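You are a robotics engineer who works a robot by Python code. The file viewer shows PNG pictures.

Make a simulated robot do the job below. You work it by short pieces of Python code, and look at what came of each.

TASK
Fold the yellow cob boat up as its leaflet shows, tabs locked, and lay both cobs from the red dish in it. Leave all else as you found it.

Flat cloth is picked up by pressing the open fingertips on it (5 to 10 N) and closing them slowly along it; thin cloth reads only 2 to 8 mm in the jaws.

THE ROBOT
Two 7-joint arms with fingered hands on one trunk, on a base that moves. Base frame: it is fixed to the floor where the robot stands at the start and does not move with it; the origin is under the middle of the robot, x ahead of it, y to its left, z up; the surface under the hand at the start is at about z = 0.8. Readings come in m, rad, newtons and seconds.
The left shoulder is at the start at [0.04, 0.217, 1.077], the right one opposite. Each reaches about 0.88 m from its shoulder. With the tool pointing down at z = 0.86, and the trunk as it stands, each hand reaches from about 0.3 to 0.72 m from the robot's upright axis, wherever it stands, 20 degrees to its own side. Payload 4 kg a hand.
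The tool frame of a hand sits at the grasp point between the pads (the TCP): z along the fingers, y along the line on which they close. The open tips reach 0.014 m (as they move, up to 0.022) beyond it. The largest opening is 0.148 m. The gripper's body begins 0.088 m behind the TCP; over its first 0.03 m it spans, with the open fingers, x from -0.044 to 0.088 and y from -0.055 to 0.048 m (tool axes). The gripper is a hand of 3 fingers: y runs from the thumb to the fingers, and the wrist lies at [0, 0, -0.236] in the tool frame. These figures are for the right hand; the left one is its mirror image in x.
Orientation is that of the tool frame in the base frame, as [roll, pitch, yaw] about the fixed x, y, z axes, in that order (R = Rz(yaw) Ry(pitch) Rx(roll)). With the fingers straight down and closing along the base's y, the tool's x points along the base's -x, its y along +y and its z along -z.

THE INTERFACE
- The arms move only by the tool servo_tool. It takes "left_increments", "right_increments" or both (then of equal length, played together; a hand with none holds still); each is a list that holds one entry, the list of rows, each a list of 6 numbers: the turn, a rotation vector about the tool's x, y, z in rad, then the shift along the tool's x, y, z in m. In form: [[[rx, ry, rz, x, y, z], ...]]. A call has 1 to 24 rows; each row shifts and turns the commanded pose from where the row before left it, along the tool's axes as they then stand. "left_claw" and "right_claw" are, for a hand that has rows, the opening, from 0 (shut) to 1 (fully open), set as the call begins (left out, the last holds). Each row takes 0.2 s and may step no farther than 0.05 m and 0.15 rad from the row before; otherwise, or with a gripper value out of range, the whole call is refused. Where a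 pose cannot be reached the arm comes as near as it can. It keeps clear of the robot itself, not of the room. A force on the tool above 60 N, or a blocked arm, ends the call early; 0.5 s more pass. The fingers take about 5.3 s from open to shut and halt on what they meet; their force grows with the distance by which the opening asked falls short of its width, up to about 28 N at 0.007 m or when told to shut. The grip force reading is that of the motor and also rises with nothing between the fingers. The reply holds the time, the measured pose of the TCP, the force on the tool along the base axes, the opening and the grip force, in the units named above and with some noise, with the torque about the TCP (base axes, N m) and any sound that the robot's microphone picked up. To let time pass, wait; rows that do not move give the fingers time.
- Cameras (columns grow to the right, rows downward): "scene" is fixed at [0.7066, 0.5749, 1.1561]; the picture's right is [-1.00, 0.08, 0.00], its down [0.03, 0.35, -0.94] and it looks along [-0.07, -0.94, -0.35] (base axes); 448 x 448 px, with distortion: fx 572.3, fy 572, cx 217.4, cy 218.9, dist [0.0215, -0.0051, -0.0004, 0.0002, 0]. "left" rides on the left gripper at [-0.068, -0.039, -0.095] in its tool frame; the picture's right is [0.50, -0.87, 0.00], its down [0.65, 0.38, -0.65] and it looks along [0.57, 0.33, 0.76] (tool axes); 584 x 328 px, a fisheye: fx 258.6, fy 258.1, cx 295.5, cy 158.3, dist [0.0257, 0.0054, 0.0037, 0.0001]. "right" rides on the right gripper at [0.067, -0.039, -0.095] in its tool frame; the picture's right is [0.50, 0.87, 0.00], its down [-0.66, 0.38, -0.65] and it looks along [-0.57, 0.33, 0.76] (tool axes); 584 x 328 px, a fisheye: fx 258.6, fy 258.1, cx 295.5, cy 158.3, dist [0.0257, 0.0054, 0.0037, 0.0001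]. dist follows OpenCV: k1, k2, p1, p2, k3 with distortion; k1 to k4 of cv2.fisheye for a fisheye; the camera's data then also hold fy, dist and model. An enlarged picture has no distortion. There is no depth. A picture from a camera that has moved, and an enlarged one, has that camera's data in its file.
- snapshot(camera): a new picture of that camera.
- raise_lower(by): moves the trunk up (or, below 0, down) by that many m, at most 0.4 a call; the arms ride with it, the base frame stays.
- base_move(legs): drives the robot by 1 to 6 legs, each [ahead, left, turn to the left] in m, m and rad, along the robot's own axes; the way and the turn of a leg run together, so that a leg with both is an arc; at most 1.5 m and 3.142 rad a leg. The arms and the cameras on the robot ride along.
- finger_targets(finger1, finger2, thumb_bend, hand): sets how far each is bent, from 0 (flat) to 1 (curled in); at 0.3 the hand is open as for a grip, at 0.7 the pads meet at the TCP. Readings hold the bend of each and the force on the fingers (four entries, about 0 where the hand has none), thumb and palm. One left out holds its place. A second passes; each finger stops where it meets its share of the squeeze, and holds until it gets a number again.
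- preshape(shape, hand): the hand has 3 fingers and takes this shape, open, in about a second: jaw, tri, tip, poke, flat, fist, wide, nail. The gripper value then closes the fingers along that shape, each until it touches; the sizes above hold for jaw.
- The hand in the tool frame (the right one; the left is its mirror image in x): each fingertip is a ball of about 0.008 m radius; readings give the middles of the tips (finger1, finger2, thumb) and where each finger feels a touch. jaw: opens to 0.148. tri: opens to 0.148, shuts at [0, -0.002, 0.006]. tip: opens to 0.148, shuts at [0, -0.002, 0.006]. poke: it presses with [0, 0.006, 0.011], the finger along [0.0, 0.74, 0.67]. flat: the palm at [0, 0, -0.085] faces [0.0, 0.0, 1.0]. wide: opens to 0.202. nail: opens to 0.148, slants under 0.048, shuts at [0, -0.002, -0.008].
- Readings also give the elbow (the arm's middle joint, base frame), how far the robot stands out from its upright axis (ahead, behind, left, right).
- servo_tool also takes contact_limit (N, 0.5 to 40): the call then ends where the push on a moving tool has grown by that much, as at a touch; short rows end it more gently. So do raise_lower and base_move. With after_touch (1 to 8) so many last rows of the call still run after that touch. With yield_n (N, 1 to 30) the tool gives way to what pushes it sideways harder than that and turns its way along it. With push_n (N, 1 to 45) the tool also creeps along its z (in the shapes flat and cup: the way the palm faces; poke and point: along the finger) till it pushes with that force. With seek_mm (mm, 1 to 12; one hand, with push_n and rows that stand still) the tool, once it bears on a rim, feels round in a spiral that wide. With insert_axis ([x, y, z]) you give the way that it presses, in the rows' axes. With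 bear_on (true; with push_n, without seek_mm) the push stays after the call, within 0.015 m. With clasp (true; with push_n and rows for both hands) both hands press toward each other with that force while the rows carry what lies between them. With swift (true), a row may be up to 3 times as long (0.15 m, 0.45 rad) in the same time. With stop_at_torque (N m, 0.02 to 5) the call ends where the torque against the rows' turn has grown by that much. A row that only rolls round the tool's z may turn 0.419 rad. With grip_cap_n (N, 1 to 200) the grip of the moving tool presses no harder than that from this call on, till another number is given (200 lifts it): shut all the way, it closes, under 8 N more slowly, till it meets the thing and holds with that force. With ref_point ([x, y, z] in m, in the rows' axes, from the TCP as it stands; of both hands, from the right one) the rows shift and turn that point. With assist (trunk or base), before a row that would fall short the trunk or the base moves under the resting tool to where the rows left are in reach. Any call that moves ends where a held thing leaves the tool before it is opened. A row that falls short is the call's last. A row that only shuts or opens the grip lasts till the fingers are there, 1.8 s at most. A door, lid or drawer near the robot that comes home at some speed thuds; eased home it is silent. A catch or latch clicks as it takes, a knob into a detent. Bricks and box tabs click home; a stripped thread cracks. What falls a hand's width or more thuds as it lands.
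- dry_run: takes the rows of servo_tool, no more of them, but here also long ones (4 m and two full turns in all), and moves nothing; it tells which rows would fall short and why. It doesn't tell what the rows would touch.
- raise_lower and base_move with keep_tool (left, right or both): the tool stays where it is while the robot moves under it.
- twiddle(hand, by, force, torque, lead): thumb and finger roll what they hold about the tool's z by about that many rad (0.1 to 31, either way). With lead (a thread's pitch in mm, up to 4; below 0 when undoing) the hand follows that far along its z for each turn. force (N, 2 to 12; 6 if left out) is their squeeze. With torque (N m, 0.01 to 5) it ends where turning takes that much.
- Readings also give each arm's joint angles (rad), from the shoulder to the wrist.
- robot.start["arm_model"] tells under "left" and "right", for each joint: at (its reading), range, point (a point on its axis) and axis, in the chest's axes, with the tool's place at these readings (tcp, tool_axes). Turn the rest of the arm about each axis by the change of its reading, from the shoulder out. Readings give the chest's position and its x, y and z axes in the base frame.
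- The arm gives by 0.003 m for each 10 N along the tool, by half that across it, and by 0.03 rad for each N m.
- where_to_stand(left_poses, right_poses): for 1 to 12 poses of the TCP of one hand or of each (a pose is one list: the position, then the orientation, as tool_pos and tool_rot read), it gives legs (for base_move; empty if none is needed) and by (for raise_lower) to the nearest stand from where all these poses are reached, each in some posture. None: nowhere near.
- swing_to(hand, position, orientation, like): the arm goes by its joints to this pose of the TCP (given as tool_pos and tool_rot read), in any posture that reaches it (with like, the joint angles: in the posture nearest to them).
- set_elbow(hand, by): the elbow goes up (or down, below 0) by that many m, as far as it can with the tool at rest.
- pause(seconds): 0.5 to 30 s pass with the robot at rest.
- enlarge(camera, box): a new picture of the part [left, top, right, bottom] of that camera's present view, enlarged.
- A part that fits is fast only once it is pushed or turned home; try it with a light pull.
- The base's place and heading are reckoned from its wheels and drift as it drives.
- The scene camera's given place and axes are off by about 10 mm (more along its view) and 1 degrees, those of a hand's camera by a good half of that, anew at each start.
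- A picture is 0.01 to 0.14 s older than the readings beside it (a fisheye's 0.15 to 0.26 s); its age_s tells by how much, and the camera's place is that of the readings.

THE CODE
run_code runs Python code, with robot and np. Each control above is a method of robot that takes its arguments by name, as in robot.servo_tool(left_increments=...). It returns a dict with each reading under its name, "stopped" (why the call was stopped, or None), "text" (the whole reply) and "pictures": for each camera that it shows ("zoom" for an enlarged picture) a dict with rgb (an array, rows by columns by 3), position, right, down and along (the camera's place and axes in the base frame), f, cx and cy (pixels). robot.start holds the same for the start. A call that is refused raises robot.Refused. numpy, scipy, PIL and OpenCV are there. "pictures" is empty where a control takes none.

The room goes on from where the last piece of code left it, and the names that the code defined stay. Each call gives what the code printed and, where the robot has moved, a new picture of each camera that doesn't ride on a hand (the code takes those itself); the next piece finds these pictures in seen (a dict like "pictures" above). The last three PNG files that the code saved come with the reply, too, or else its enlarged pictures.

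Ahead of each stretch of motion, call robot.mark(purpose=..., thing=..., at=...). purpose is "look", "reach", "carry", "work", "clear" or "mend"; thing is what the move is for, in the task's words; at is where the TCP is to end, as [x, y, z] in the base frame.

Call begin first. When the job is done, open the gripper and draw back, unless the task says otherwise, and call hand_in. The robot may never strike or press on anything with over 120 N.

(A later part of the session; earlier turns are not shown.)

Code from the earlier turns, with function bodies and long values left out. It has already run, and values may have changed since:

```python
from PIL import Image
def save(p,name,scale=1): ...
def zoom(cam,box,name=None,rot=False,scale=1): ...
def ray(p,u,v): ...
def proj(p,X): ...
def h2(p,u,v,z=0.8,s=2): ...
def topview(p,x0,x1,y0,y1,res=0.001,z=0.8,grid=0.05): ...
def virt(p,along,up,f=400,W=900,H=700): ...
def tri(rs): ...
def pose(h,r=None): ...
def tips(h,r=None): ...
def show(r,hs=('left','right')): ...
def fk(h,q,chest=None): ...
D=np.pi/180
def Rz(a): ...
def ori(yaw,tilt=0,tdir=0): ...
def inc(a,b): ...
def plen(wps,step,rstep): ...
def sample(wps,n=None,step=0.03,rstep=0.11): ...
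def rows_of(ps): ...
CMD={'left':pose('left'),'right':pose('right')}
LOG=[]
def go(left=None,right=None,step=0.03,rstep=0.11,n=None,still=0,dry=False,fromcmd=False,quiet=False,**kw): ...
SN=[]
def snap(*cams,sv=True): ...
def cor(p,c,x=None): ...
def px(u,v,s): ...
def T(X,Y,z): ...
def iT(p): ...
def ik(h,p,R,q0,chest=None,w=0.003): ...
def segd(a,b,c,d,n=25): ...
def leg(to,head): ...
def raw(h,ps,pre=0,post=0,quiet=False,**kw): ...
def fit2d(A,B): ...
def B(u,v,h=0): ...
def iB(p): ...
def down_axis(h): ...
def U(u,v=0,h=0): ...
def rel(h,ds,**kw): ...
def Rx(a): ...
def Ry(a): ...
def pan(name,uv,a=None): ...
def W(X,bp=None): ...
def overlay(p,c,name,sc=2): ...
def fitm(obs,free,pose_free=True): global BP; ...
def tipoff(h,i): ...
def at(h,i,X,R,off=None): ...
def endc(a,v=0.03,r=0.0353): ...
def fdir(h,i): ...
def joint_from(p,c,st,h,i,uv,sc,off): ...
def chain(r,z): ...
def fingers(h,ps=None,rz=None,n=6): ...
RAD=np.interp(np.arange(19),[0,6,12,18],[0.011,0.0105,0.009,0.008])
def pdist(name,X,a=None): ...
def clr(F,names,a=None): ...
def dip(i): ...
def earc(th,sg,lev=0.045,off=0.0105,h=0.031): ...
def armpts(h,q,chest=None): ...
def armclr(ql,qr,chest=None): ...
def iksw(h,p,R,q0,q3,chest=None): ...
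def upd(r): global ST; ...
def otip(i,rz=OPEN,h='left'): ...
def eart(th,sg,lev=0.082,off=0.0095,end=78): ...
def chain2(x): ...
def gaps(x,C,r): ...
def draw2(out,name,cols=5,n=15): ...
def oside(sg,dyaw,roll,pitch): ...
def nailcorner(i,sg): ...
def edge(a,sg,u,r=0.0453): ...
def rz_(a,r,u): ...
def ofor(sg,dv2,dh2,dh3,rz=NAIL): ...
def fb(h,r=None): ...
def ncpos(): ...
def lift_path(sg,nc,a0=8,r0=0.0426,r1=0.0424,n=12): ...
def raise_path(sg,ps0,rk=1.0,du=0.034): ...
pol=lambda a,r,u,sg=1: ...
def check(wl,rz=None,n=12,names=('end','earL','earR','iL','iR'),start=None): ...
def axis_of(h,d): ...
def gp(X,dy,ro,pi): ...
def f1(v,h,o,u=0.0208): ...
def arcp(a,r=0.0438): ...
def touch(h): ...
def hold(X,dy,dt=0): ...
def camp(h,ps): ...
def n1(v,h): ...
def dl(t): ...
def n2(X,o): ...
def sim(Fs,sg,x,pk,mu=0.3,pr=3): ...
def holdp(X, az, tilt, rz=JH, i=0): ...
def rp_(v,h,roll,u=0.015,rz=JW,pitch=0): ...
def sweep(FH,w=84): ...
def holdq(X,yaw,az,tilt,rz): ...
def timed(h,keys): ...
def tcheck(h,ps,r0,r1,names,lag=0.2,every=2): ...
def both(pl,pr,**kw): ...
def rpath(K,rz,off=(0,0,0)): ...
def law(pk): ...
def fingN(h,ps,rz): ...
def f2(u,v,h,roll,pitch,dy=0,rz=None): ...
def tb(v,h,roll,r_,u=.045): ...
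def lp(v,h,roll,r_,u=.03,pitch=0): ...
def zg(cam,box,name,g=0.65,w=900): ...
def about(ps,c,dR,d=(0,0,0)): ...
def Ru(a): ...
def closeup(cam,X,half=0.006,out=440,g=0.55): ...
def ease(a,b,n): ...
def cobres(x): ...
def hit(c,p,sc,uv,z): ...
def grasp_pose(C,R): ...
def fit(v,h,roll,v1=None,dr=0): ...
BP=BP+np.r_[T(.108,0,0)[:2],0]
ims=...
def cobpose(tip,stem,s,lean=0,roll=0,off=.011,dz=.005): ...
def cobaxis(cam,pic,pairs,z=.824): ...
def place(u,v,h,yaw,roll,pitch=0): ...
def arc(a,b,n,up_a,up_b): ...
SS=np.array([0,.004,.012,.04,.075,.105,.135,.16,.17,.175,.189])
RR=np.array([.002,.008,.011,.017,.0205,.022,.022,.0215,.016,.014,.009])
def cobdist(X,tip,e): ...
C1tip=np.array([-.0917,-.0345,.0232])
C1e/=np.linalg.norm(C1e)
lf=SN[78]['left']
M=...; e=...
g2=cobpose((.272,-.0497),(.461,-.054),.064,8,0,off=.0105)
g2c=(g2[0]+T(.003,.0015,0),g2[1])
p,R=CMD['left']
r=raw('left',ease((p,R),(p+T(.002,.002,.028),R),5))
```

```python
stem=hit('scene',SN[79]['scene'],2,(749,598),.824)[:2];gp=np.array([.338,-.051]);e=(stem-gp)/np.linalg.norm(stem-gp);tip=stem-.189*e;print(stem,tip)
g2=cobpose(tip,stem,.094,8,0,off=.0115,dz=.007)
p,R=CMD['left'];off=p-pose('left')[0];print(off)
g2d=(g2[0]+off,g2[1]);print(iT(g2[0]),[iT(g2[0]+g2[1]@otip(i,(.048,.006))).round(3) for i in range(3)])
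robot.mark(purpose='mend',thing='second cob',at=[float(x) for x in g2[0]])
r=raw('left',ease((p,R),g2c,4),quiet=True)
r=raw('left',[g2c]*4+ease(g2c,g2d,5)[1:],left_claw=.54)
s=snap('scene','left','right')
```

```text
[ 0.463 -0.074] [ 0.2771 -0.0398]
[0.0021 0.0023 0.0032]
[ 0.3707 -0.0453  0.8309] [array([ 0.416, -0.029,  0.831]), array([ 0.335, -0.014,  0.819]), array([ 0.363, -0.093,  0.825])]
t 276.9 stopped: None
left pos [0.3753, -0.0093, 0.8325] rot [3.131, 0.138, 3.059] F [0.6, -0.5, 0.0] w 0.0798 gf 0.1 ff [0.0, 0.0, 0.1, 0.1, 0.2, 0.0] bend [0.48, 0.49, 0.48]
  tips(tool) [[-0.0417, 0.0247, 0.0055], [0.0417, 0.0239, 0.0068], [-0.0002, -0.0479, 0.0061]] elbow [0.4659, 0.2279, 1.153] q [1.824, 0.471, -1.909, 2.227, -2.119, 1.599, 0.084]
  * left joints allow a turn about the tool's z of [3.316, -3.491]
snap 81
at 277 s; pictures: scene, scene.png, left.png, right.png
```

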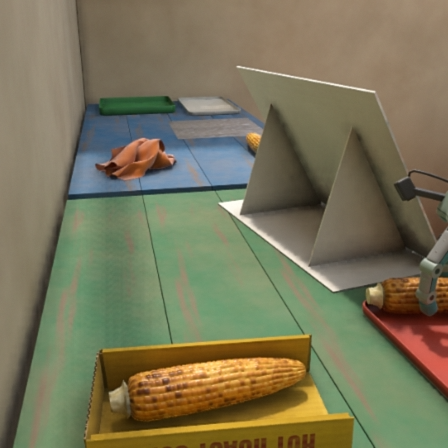

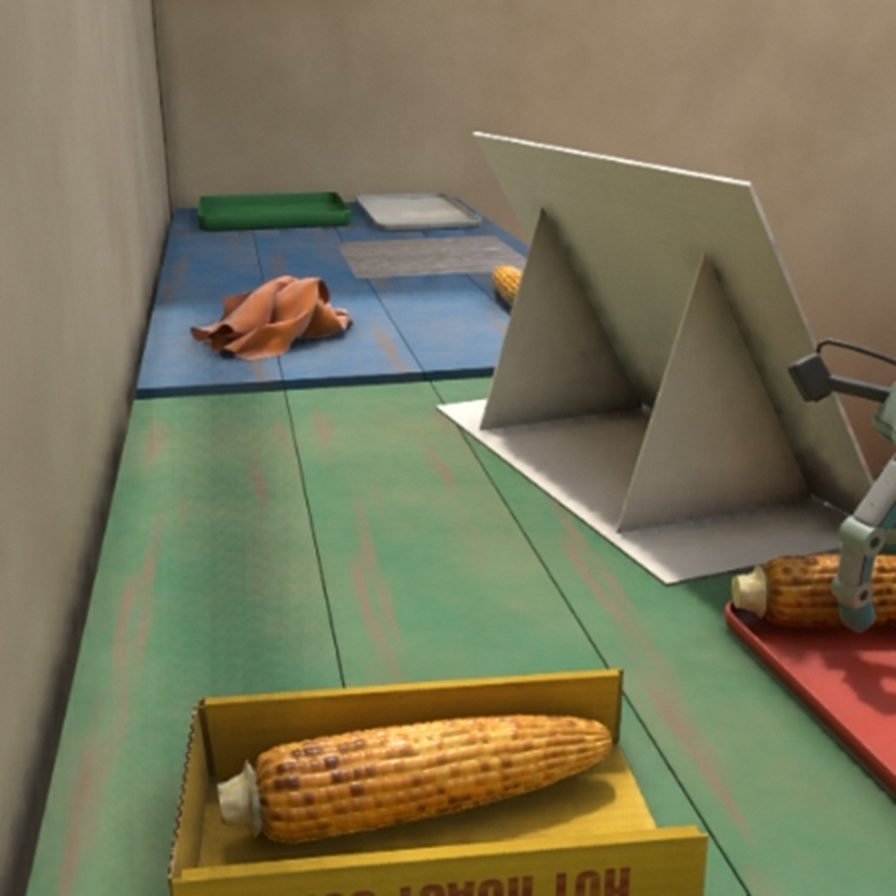

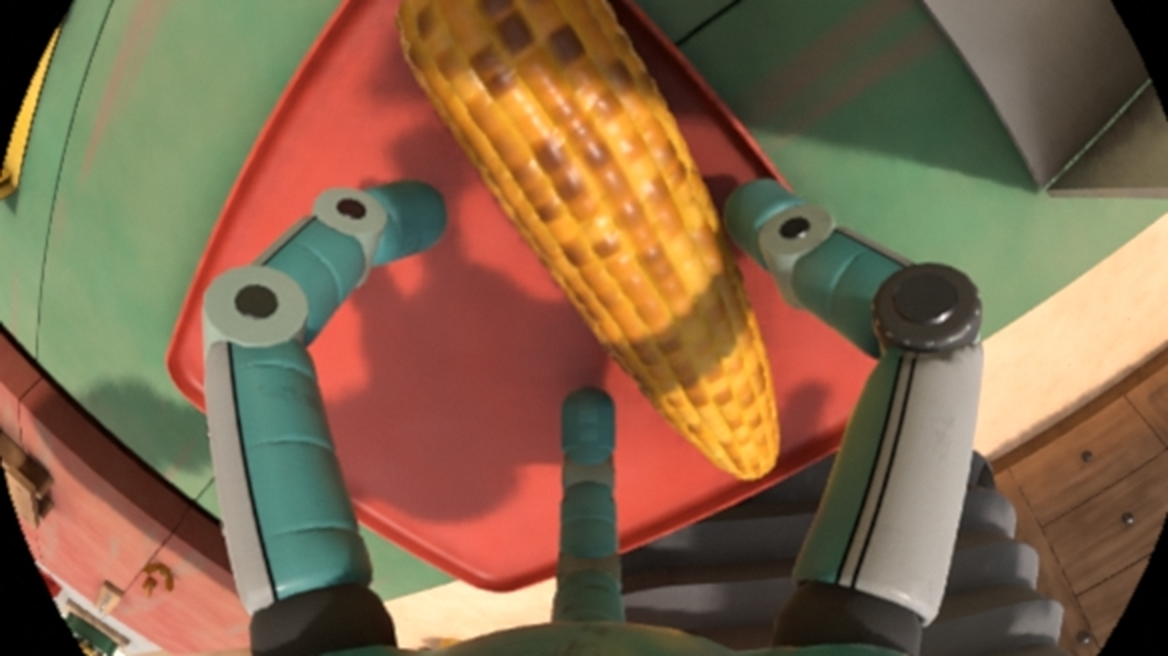

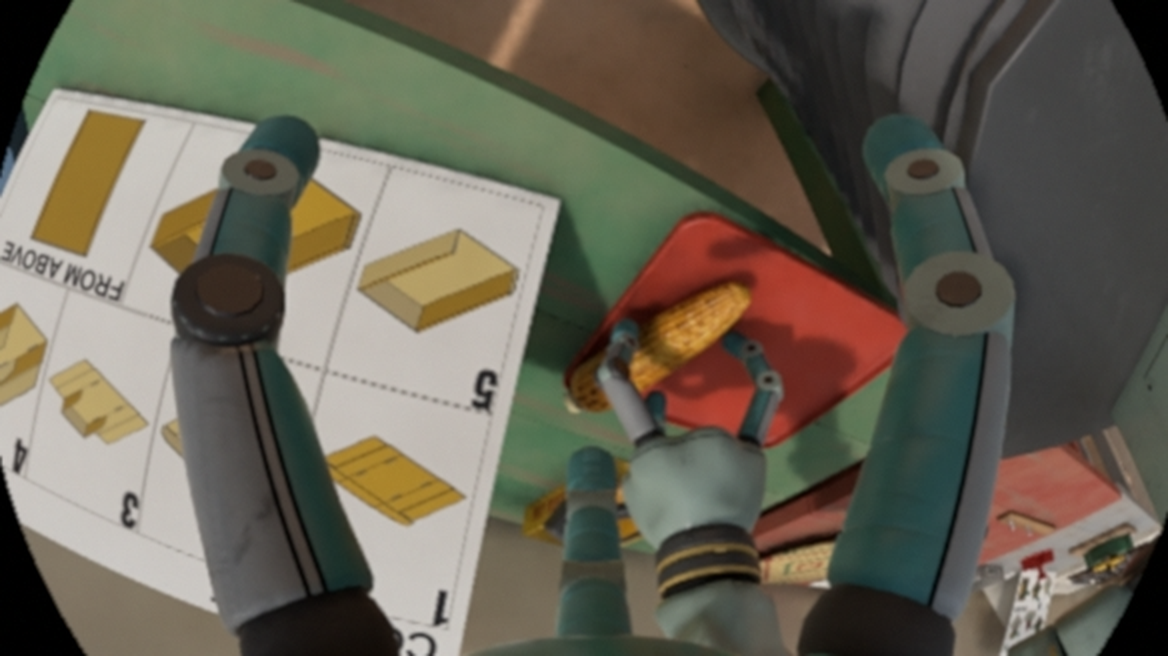

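```python
lf=SN[81]['left']
c,e,M=cobaxis('left',lf,[((430,100),(610,5)),((485,182),(660,92)),((545,268),(710,195)),((610,350),(745,295)),((680,432),(772,400))])
stem=hit('scene',SN[81]['scene'],2,(738,592),.824)
print(iT(M).round(4),np.arctan2(e[1],e[0])/D-5.5,stem,hit('left',lf,2,(757,478),.824))
n=np.array([-e[1],e[0],0]);tipP=T(*stem)-.189*e
print([( ((t-tipP)@e).round(3),((t-c)@n).round(4),t[2].round(4)) for t in list(tips('left'))+[pose('left')[0]]])
```

```text
[[ 0.4275 -0.0731  0.824 ]
 [ 0.4049 -0.0692  0.824 ]
 [ 0.3782 -0.0642  0.824 ]
 [ 0.3484 -0.0584  0.824 ]
 [ 0.3094 -0.0507  0.824 ]] -10.773958125954639 [ 0.4661 -0.0828  0.824 ] [ 0.2748 -0.0439  0.824 ]
[(np.float64(0.132), np.float64(0.0425), np.float64(0.833)), (np.float64(0.05), np.float64(0.041), np.float64(0.8203)), (np.float64(0.092), np.float64(-0.0304), np.float64(0.826)), (np.float64(0.09), np.float64(0.0174), np.float64(0.8325))]
at 277 s; pictures: none, as the robot has not moved
```

```python
p,R=CMD['left'];g=(p-.0075*n+.006*e+[0,0,-.0005],R)
r=raw('left',sample([(p,R),g],2),quiet=True)
r=raw('left',[g,g],left_claw=0,grip_cap_n=18)
print([iT(t).round(4) for t in tips('left')])
s=snap('scene','left','right',sv=False)
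if r['left_grip_width']>.04:
    robot.mark(purpose='carry',thing='second cob',at=[float(x) for x in W(np.array([0,.03,.05]))])
    r=raw('left',ease(g,(g[0]+T(.0,.003,.03),R),5))
s=snap('scene','left','right')
```

```text
t 279.8 stopped: None
left pos [0.3799, -0.0167, 0.8316] rot [3.13, 0.137, 3.06] F [-0.1, 0.4, 0.2] w 0.0514 gf 18.2 ff [9.3, 11.7, 0.0, 0.0, 20.3, 0.1] bend [0.63, 0.64, 0.53]
  tips(tool) [[-0.0182, 0.0156, 0.0034], [0.016, 0.015, 0.0019], [0.0001, -0.0385, 0.0067]] elbow [0.4644, 0.2238, 1.1495] q [1.82, 0.457, -1.909, 2.19, -2.112, 1.595, 0.065]
  * left_mean force [-0.15, -0.02, 0.14]
  * left_touch [[-0.0172, 0.0104, 0.0037], [0.0155, 0.0104, 0.0032], [-0.0006, -0.0342, 0.0059]]
  * right_mean force [0.12, -0.11, 0.07]
  * left joints allow a turn about the tool's z of [3.142, -3.491]
[array([ 0.3975, -0.0409,  0.8309]), array([ 0.3638, -0.0355,  0.8277]), array([ 0.3706, -0.091 ,  0.8245])]
snap 82
t 281.3 stopped: None
left pos [0.381, -0.0139, 0.8619] rot [3.131, 0.138, 3.061] F [0.5, 0.2, -1.9] w 0.0509 gf 17.7 ff [10.7, 13.0, 0.0, 0.0, 24.0, 0.0] bend [0.63, 0.64, 0.53]
  tips(tool) [[-0.0196, 0.0133, 0.003], [0.0167, 0.0129, 0.0031], [0.0008, -0.0392, 0.0058]] elbow [0.4614, 0.2296, 1.1731] q [1.881, 0.475, -1.871, 2.197, -2.042, 1.628, 0.023]
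  * left_touch [[-0.0189, 0.0082, 0.0043], [0.0164, 0.0072, 0.0028], [-0.0006, -0.0362, 0.0057]]
  * left joints allow a turn about the tool's z of [3.142, -3.665]
snap 83
at 281 s; pictures: scene, scene.png, left.png, right.png
```

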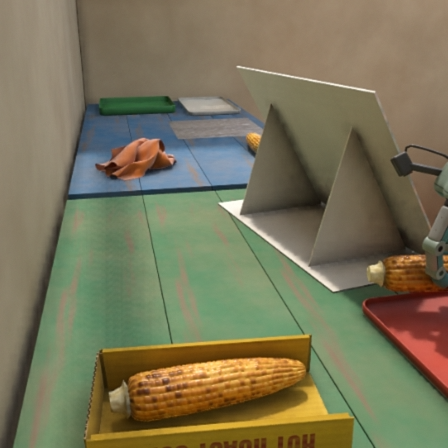

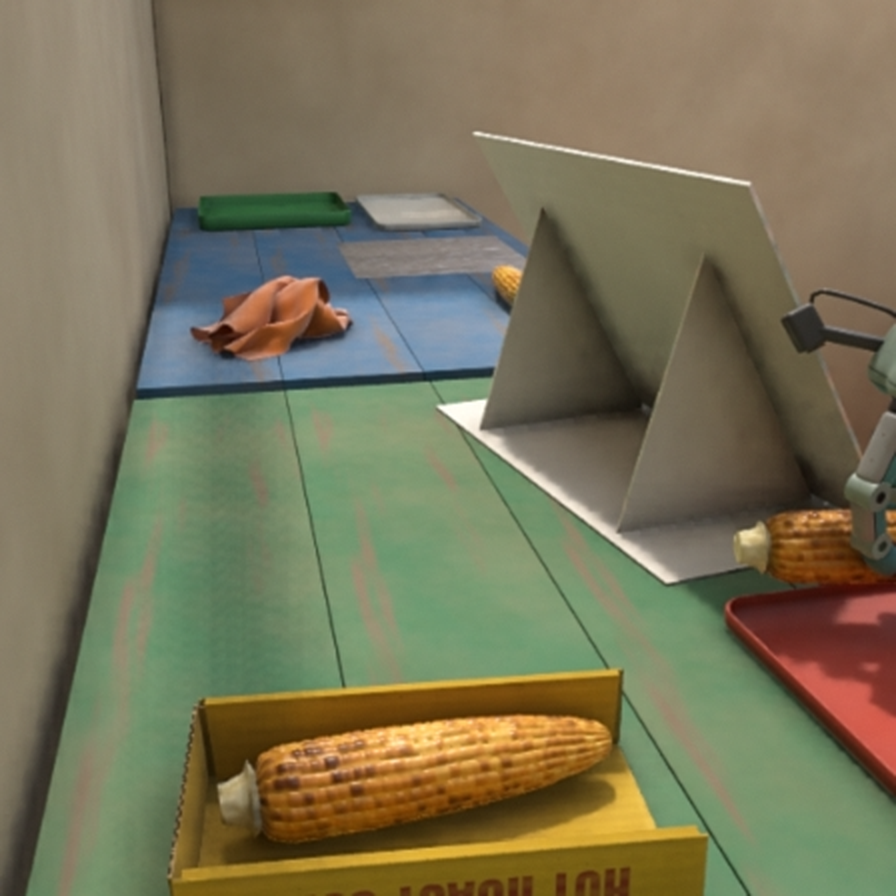

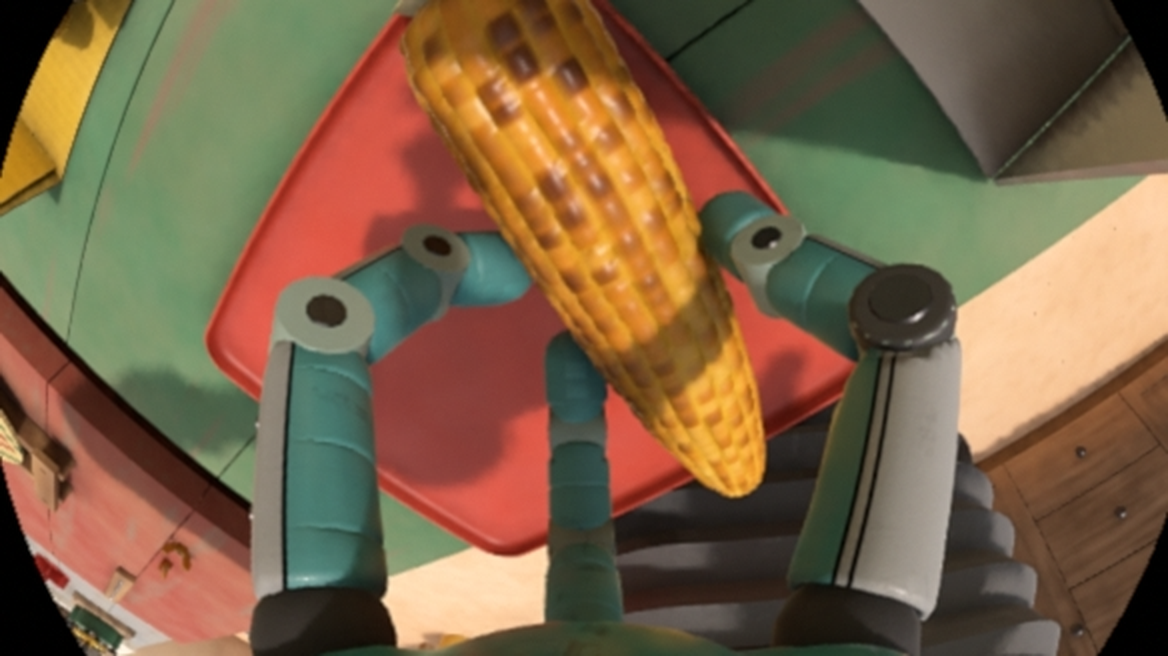

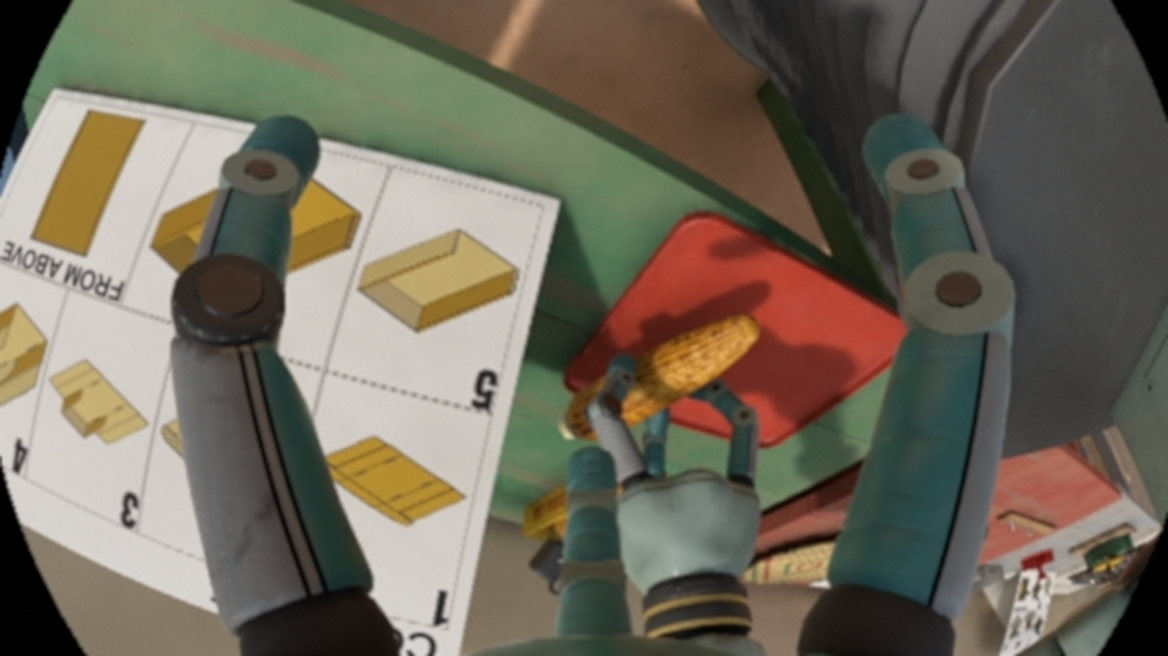

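```python
lf=SN[83]['left'];zc_=.8545
c,e,M=cobaxis('left',lf,[((430,118),(598,15)),((480,203),(648,105)),((535,280),(693,203)),((595,362),(730,298)),((670,450),(760,415))],zc_)
stem=hit('scene',SN[83]['scene'],2,(739,546),zc_)
print(iT(M).round(4),np.arctan2(e[1],e[0])/D-5.5,stem,hit('left',lf,2,(742,496),zc_),hit('right',SN[83]['right'],2,(752,323),zc_))
p,R=pose('left');Cc=c+e*((p-c)@e);sg=.189-(T(*stem)-Cc)@e
Ct=R.T@(Cc-p);Rc=Rz(np.arctan2(e[1],e[0])).T@R;print(Ct,R.T@e,sg)
Ft=(W(fingers('left').reshape(-1,3))-p)@R;RADs=np.tile(RAD,3);sl_=np.linspace(0.004,.189,38);rl_=np.interp(sl_,SS,RR)
def walld(X):
    a=np.maximum(np.abs(np.abs(X[:,1])-.0615)-.004,0);return np.hypot(a,np.maximum(X[:,2]-.044,0))
def gaps(u,v,h,yaw,roll,pitch):
    ps=place(u,v,h,yaw,roll,pitch);X=iB(ps[0]+Ft@ps[1].T);ax=Rz(yaw*D)@Ry(pitch*D)@[1,0,0];C=np.array([u,v,h])+(sl_-sg)[:,None]*ax
    return np.array([(walld(X)-RADs).min(),(cobdist(X,C1tip,C1e)-RADs).min(),(walld(C)-rl_).min(),(cobdist(C,C1tip,C1e)-rl_).min(),(C[:,2]-rl_*np.cos(pitch*D)).min()-.001])
u2=.096-(.189-sg);res=[]
for roll in (-10,0,10,20):
    for yaw in (4,8,12):
        best=None
        for h in np.arange(.036,.056,.002):
            for v in np.arange(.016,.034,.001):
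                g_=gaps(u2,v,h,yaw,roll,12)
                if g_.min()>0 and (best is None or g_.min()>best[0]): best=(g_.min(),h,v,g_)
            if best: break
        print(roll,yaw,best and (round(best[1],3),round(best[2],3),(best[3]*1000).round(1)))
```

```text
[[ 0.4311 -0.0763  0.8545]
 [ 0.4086 -0.0714  0.8545]
 [ 0.384  -0.0664  0.8545]
 [ 0.3553 -0.0604  0.8545]
 [ 0.3123 -0.0509  0.8545]] -12.011687361792738 [ 0.4672 -0.0846  0.8545] [ 0.2767 -0.0415  0.8545] [ 0.2863 -0.0472  0.8545]
[ 0.0015 -0.0144  0.0071] [-0.99   -0.0345  0.1371] 0.09454146911495619
-10 4 (np.float64(0.046), np.float64(0.029), array([ 1.6,  2.3,  2.6,  5. , 10.5]))
-10 8 (np.float64(0.046), np.float64(0.027), array([ 1.8,  0.8,  0.2,  7. , 10.5]))
-10 12 (np.float64(0.05), np.float64(0.022), array([ 6.8,  0.4,  0.9,  6.3, 14.5]))
0 4 (np.float64(0.048), np.float64(0.024), array([ 0.7,  3.2,  7.6,  0.6, 12.5]))
0 8 (np.float64(0.048), np.float64(0.021), array([ 1.9,  1.4,  6.2,  1.7, 12.5]))
0 12 (np.float64(0.048), np.float64(0.021), array([ 1.1,  1.4,  1.9,  4.6, 12.5]))
10 4 (np.float64(0.052), np.float64(0.023), array([ 0.3,  9.6,  8.6,  0.9, 16.5]))
10 8 (np.float64(0.05), np.float64(0.019), array([ 0.7,  5.9,  8.2,  0.4, 14.5]))
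10 12 (np.float64(0.048), np.float64(0.016), array([ 0.4,  2.9,  6.9,  0. , 12.5]))
20 4 (np.float64(0.056), np.float64(0.021), array([ 0.8, 16.3, 10.6,  0.6, 20.5]))
20 8 (np.float64(0.054), np.float64(0.017), array([ 0.6, 12.9, 10.2,  0.1, 18.5]))
20 12 (np.float64(0.054), np.float64(0.016), array([ 0.4, 12.6,  6.9,  2.6, 18.5]))
at 281 s; pictures: none, as the robot has not moved
```

```python
pl2=place(u2-.001,.028,.047,5,-8,14);print(gaps(u2-.001,.028,.047,5,-8,14).round(4))
hov=(pl2[0]+U(-.004,0,.028),pl2[1])
path=arc(CMD['left'],hov,17,T(.02,.05,.06),T(-.09,-.01,.03))
def gp_(ps):
    X=iB(ps[0]+Ft@ps[1].T);C=iB(ps[0]+ps[1]@Ct+(sl_-sg)[:,None]*(ps[1]@Rc.T@[1,0,0]))
    m=C[:,0]>-.13
    return round(float(min((walld(C[m])-rl_[m]).min() if m.any() else 1,(cobdist(C,C1tip,C1e)-rl_).min(),(cobdist(X,C1tip,C1e)-RADs).min())),3)
print([gp_(q) for q in path],max(np.linalg.norm(x[3:]) for x in rows_of(path)))
t=robot.dry_run(left_increments=[rows_of(path+[pl2,(pl2[0]+[0,0,.05],pl2[1])])])['text'];print(t)
if t.startswith('every row') and min(gp_(q) for q in path)>.006:
    robot.mark(purpose='carry',thing='second cob',at=[float(x) for x in pl2[0]])
    r=raw('left',path)
    print(iB(hov[0]),iB(pose('left')[0]),[iB(t).round(4) for t in tips('left')],fb('left'))
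    s=snap('scene','left')
    z=zg('right',[250,210,370,300],'z.png',g=.85)
```

```text
[0.001  0.003  0.0025 0.0048 0.0095]
[0.176, 0.175, 0.172, 0.165, 0.153, 0.135, 0.112, 0.084, 0.027, 0.026, 0.027, 0.022, 0.02, 0.019, 0.015, 0.01, 0.008, 0.007] 0.04017620231927569
every row is in reach
left fingertips at the last pose, as now bent (base frame): [[0.691, 0.202, 0.904], [0.657, 0.197, 0.908], [0.679, 0.148, 0.895]]
t 285.6 stopped: None
left pos [0.671, 0.1854, 0.8833] rot [2.98, -0.099, -3.001] F [1.1, -0.5, -2.0] w 0.0517 gf 17.9 ff [10.2, 12.9, 0.1, 0.1, 23.5, 0.1] bend [0.63, 0.65, 0.52]
  tips(tool) [[-0.0196, 0.0133, 0.003], [0.0167, 0.0129, 0.0031], [0.0003, -0.0408, 0.0058]] elbow [0.4598, 0.3048, 1.1562] q [1.899, 0.665, -2.19, 0.991, -1.777, 1.901, -1.374]
  * left_touch [[-0.019, 0.0076, 0.0037], [0.0144, 0.0083, 0.0038], [0.0002, -0.036, 0.0058]]
  * left joints allow a turn about the tool's z of [1.571, -4.538]
[-0.0024  0.0413  0.084 ] [-0.0035  0.0396  0.0821] [array([0.0144, 0.0551, 0.0793]), array([-0.0215,  0.0511,  0.0828]), array([-0.0011,  0.0004,  0.0699])] [ 1.0792 -0.5434 -2.    ]
snap 84
at 286 s; pictures: scene, scene.png, left.png, z.png
```

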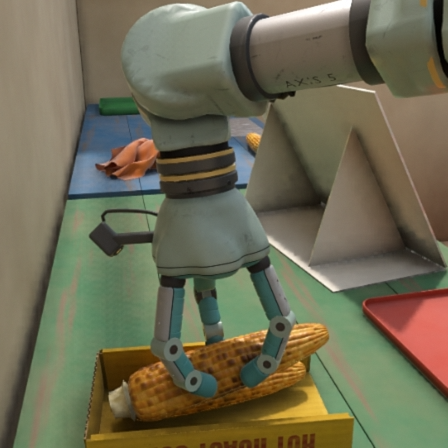

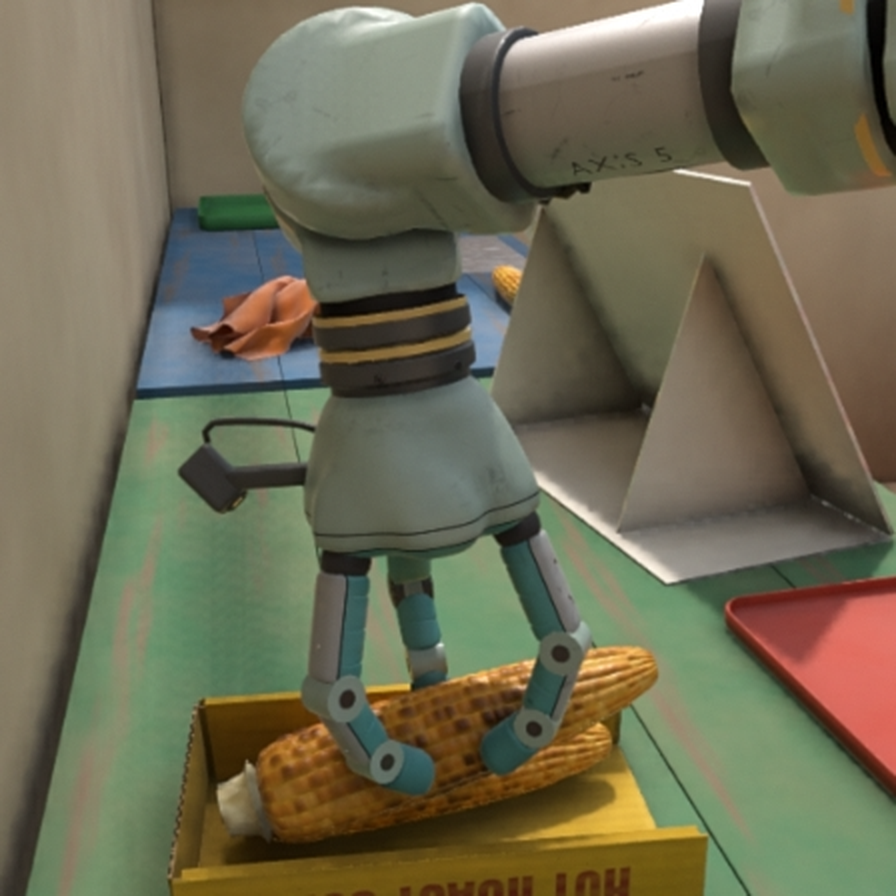

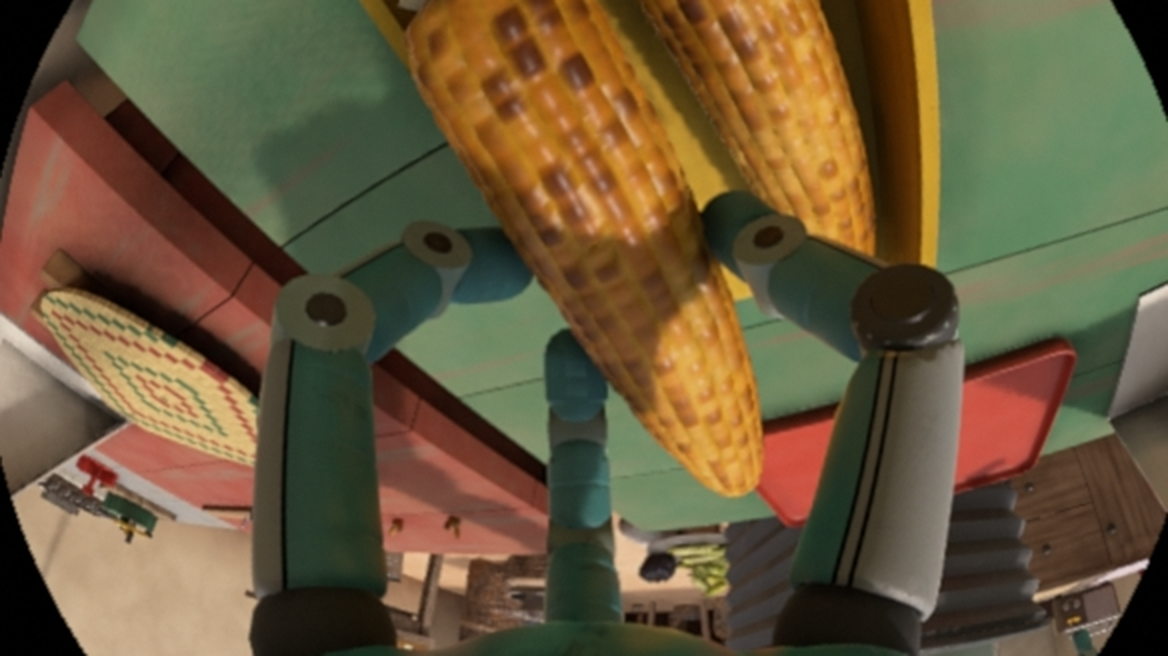

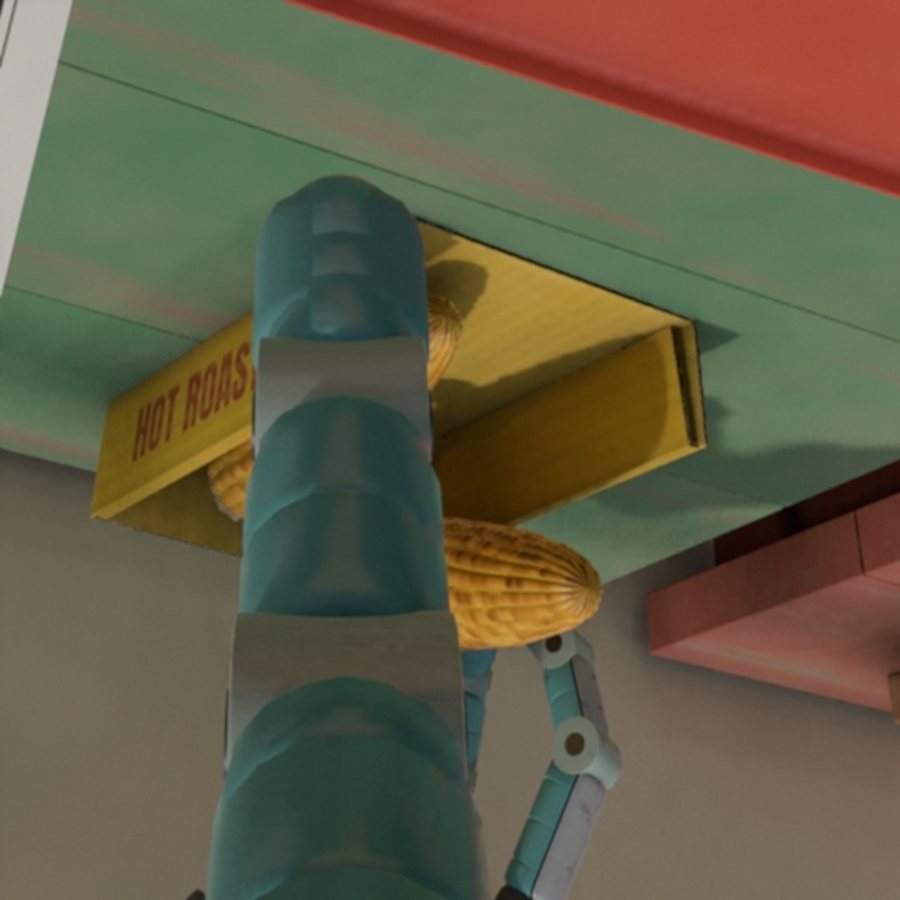

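```python
sc_=SN[84]['scene']
X,er=tri([(cor(sc_,'scene')['position'],ray(cor(sc_,'scene'),*px(658,665,2))),(cor(z,'right')['position'],ray(cor(z,'right'),*px(586,590,900/584)))])
e1=iB(T(*hit('scene',sc_,2,(224,810),.8012+.05)));print(e1,iB(X),er)
p,R=CMD['left'];Cw=p+R@Ct
Rv=lambda a:Rz(BP[2])@Ry(a*D)@Rz(-BP[2])
a=about((p,R),Cw,Rv(1.5),(.003,.002,-.011));b=about((p,R),Cw,Rv(3),(.004,.002,-.03))
if e1[0]<.093:
    r=raw('left',sample([(p,R),a],3)+sample([a,b],6)[1:],contact_limit=2.5)
    print(iB(pose('left')[0]+pose('left')[1]@Ct),[iB(t).round(4) for t in tips('left')],fb('left'))
    s=snap('scene','left')
```

```text
[0.091  0.0307 0.05  ] [-0.0934  0.018   0.0965] [0.0019090319603161233, 0.001909031960316309]
t 288.2 stopped: stopped in row 9 (left hand): the force on the tool changed by as much as was asked; the commanded pose now lies on the row's line, as far along as the tool got
left pos [0.6742, 0.1883, 0.8569] rot [2.977, -0.149, -3.002] F [0.0, -0.8, -0.7] w 0.0519 gf 17.8 ff [10.9, 12.8, 0.1, 0.1, 23.6, 0.0] bend [0.63, 0.65, 0.52]
  tips(tool) [[-0.0204, 0.0119, 0.003], [0.0167, 0.0129, 0.0031], [0.0003, -0.0408, 0.0058]] elbow [0.4669, 0.2917, 1.1376] q [1.824, 0.63, -2.194, 0.873, -1.745, 1.915, -1.463]
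  * left_touch [[-0.0185, 0.0088, 0.0052], [0.015, 0.0087, 0.0022], [-0.0001, -0.035, 0.006]]
  * left joints allow a turn about the tool's z of [1.396, -4.538]
  * heard click, click
  * stopped in row 9 (left hand) the force on the tool changed by as much as was asked; the commanded pose now lies on the row's line, as far along as the tool got
[-0.0017  0.0291  0.0466] [array([0.0185, 0.0566, 0.0517]), array([-0.0181,  0.0539,  0.0572]), array([0.0016, 0.0031, 0.0435])] [-0.0319 -0.7994 -0.7   ]
snap 85
at 288 s; pictures: scene, scene.png, left.png
```

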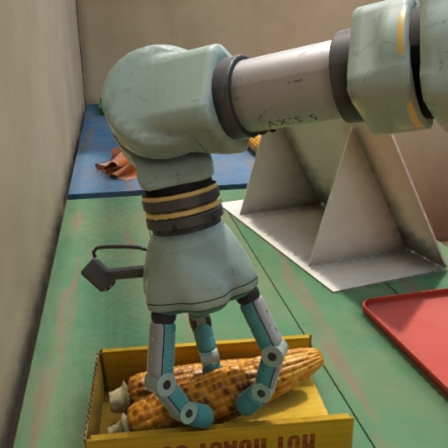

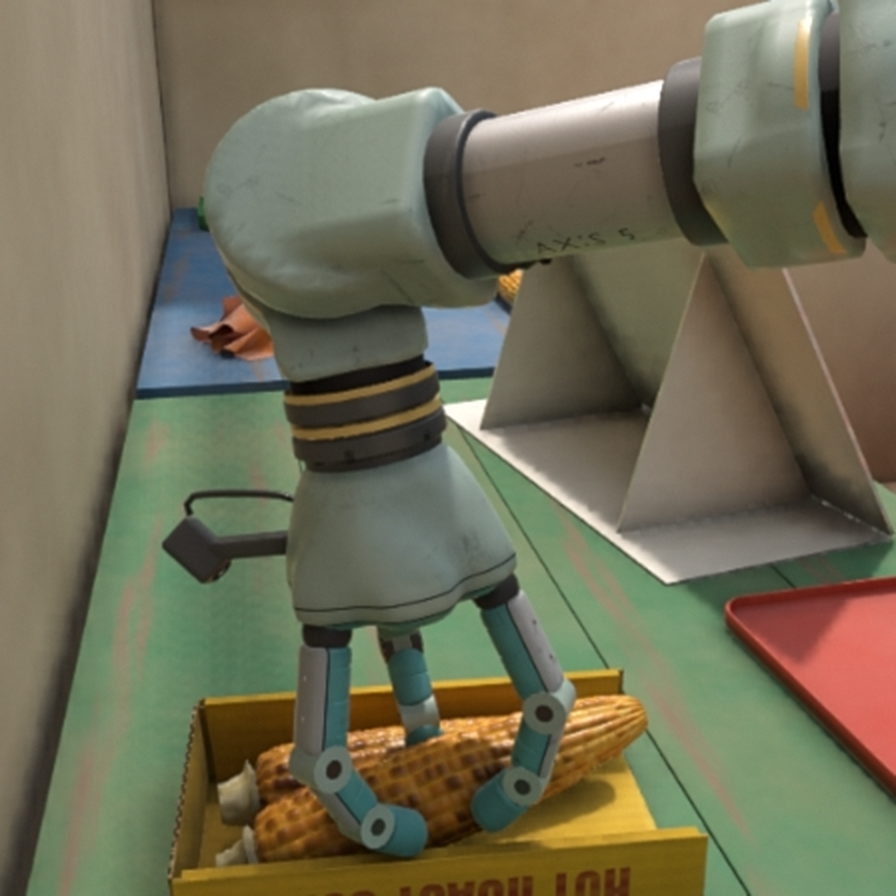

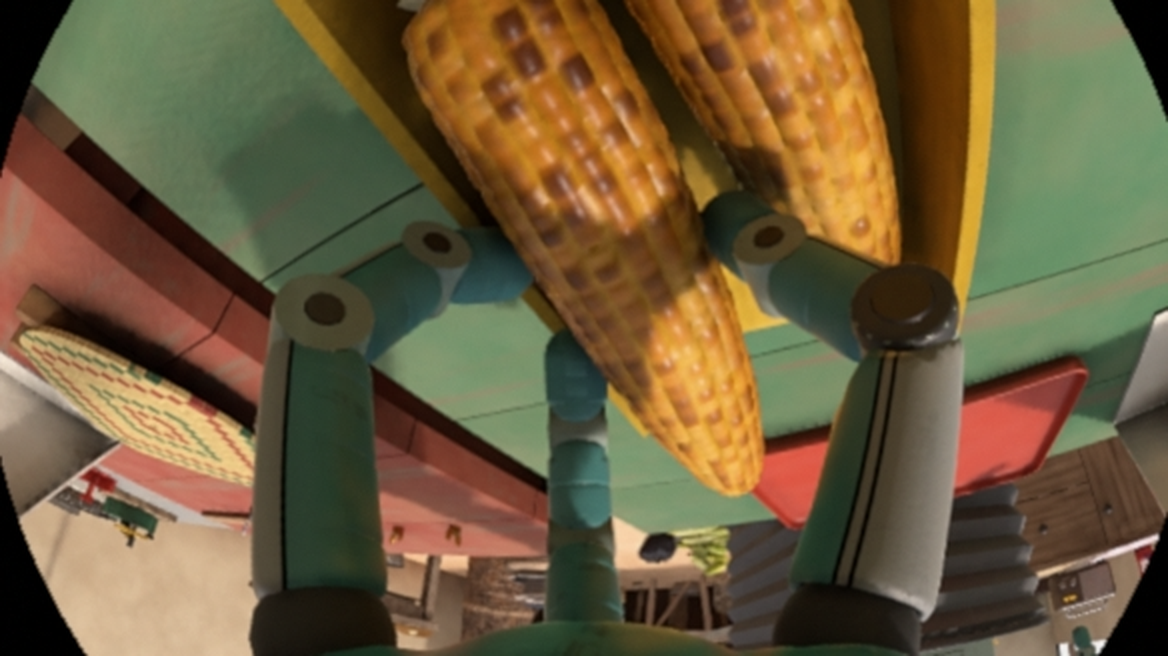

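```python
print([(l['clock'],bool(l['stopped']),l.get('heard')) for l in LOG if l['clock']>190])
p,R=CMD['left']
ps=[(p,R),(p+U(0,0,.001),R),(p+U(0,.0005,.003),R),(p+U(0,.001,.005),R),(p+U(0,.001,.008),R),(p+U(0,.001,.016),R),(p+U(-.001,0,.026),R)]
robot.mark(purpose='clear',thing='second cob',at=[float(x) for x in ps[-1][0]])
r=raw('left',ps,left_claw=0.46)
print([iB(t).round(4) for t in tips('left')],iB(CMD['left'][0]),iB(pose('left')[0]))
s=snap('scene','left')
z=zg('right',[250,210,370,300],'z.png',g=.85)
```

```text
[(192.4, False, None), (193.7, False, None), (195.1, False, None), (197.3, False, None), (198.9, False, None), (201.0, False, None), (204.2, False, None), (208.3, False, None), (210.3, False, None), (211.2, False, None), (213.8, False, None), (215.2, False, None), (219.1, False, None), (221.9, False, None), (227.2, False, 'click, click'), (229.3, False, None), (230.2, False, None), (232.8, False, None), (234.3, False, None), (236.0, False, None), (237.5, False, None), (240.2, False, None), (243.4, False, None), (245.6, False, None), (248.6, False, None), (250.2, False, None), (252.4, False, None), (256.8, False, None), (258.2, False, None), (259.6, False, None), (262.5, False, None), (266.5, False, None), (268.2, False, None), (270.7, False, None), (272.1, False, None), (273.4, False, None), (276.9, False, None), (277.6, False, None), (279.8, False, None), (281.3, False, None), (285.6, False, None), (288.2, True, 'click, click')]
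t 289.9 stopped: None
left pos [0.6731, 0.1885, 0.8843] rot [2.979, -0.147, -3.002] F [-0.5, 0.1, 0.2] w 0.067 gf 0.0 ff [0.1, 0.0, 0.0, 0.0, 0.1, 0.1] bend [0.51, 0.52, 0.52]
  tips(tool) [[-0.0363, 0.0216, 0.0065], [0.0351, 0.0212, 0.0063], [-0.0008, -0.0416, 0.0067]] elbow [0.4664, 0.287, 1.1499] q [1.874, 0.627, -2.213, 0.869, -1.751, 1.969, -1.499]
  * left joints allow a turn about the tool's z of [1.396, -4.538]
[array([0.0318, 0.0684, 0.0749]), array([-0.0384,  0.061 ,  0.0855]), array([0.0015, 0.0028, 0.0698])] [-0.0012  0.0424  0.0817] [-0.0013  0.0427  0.0831]
snap 86
at 290 s; pictures: scene, scene.png, left.png, z.png
```

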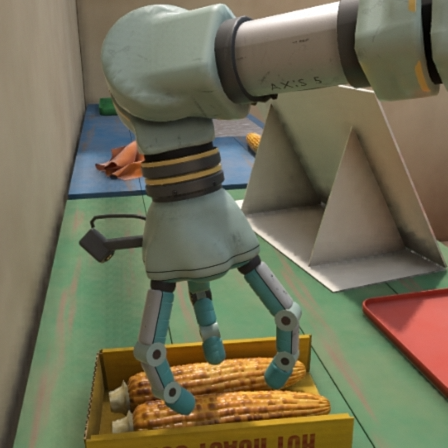

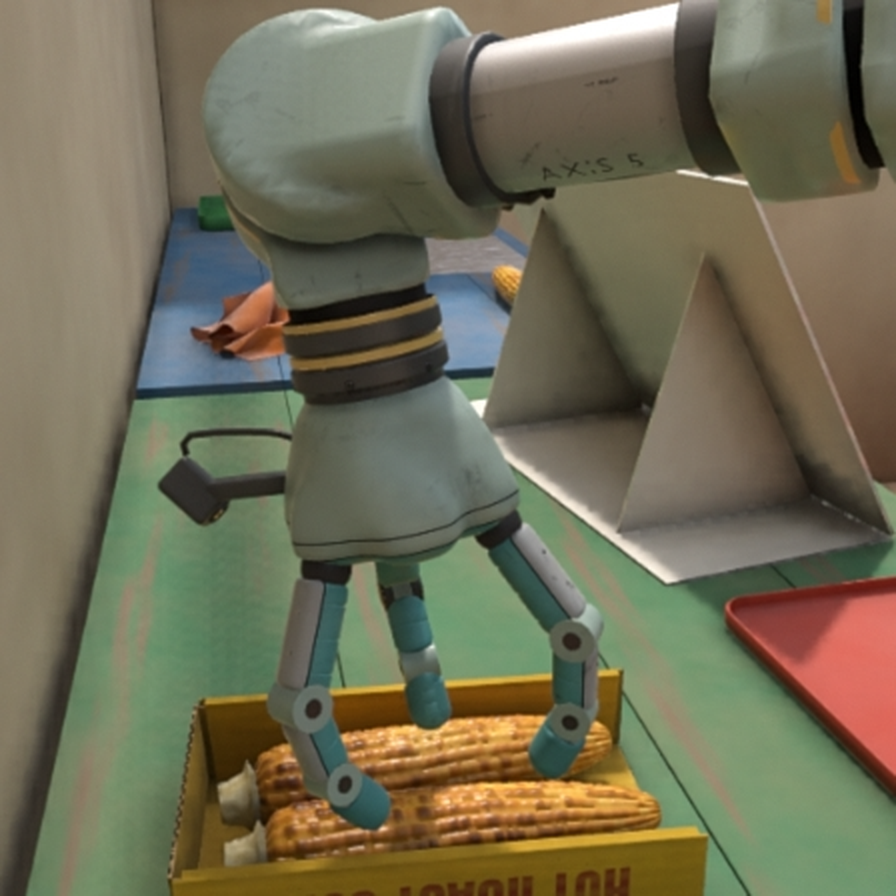

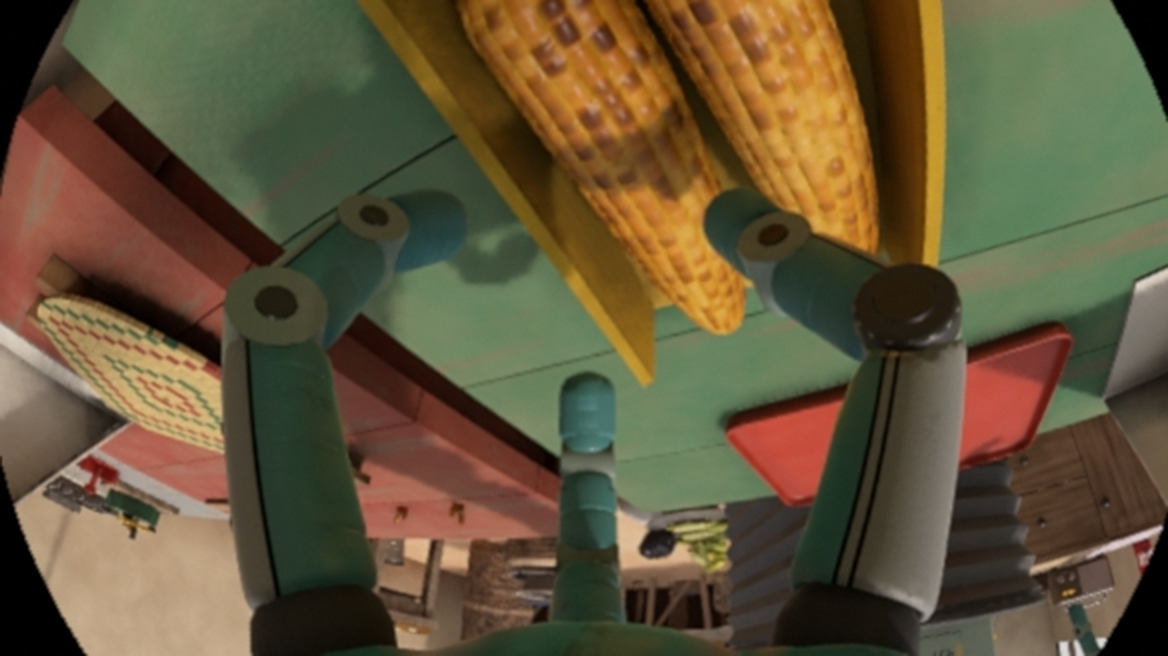

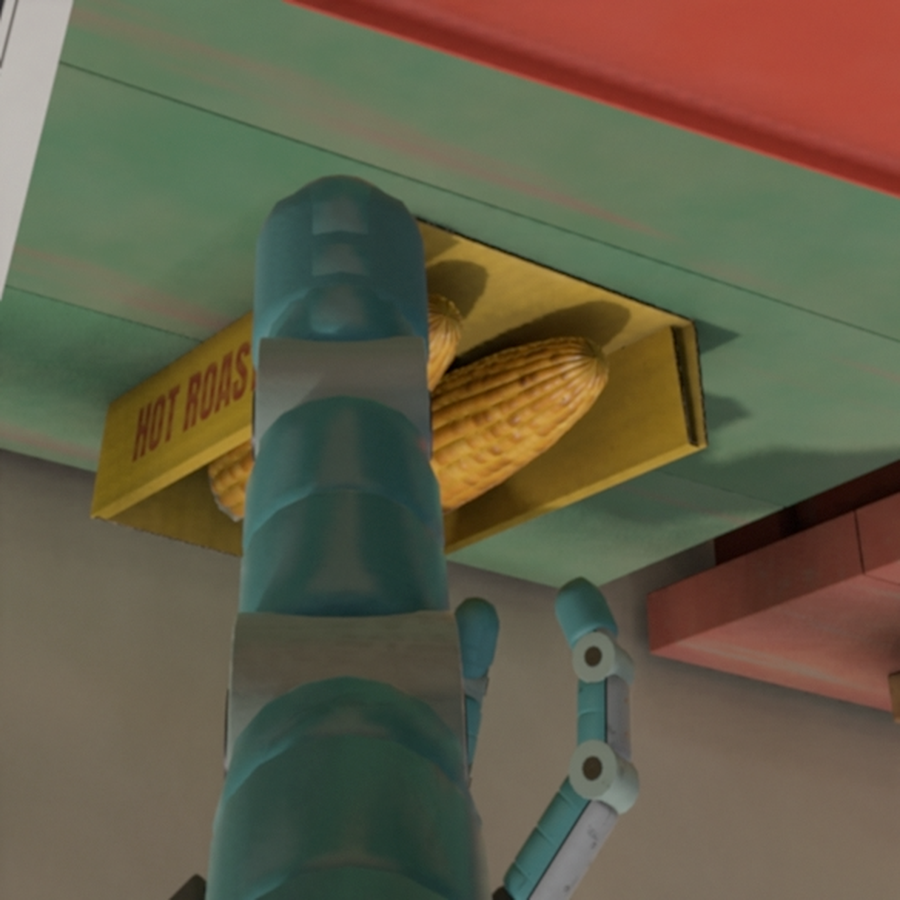

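```python
old=ims
ims=[closeup('scene',(-.0738,-.0575,.001),.01),closeup('left',(-.0394,-.0575,.001),.01),closeup('left',(-.0394,.0575,.001),.01),closeup('right',(-.0738,.0575,.001),.02)]
Image.fromarray(np.vstack([np.hstack([old[2][0],old[4][0],old[5][0]]),np.hstack([i[0] for i in ims[1:]])])).save('cmp.png')
zc2=zg('scene',[80,320,220,448],'z3.png',g=.8)
zl=zg('left',[400,0,500,135],'z2.png',g=.55)
sc_=SN[86]['scene']
X,er=tri([(cor(sc_,'scene')['position'],ray(cor(sc_,'scene'),*px(661,808,2))),(cor(z,'right')['position'],ray(cor(z,'right'),*px(595,358,900/584)))]);print(iB(X),er,iB(T(*hit('scene',sc_,2,(226,858),.8243))))
```

```text
scene cam in blank [0.051 0.433 0.352] px/mm 5.9
left cam in blank [ 0.088 -0.007  0.163] px/mm 8.7
left cam in blank [ 0.088 -0.007  0.163] px/mm 10.3
right cam in blank [-0.545 -0.356  0.275] px/mm 3.2
[-0.099   0.02    0.0233] [0.000701214885545853, 0.0007012148855459523] [0.0922 0.0271 0.0231]
at 290 s; pictures: cmp.png, z3.png, z2.png
```

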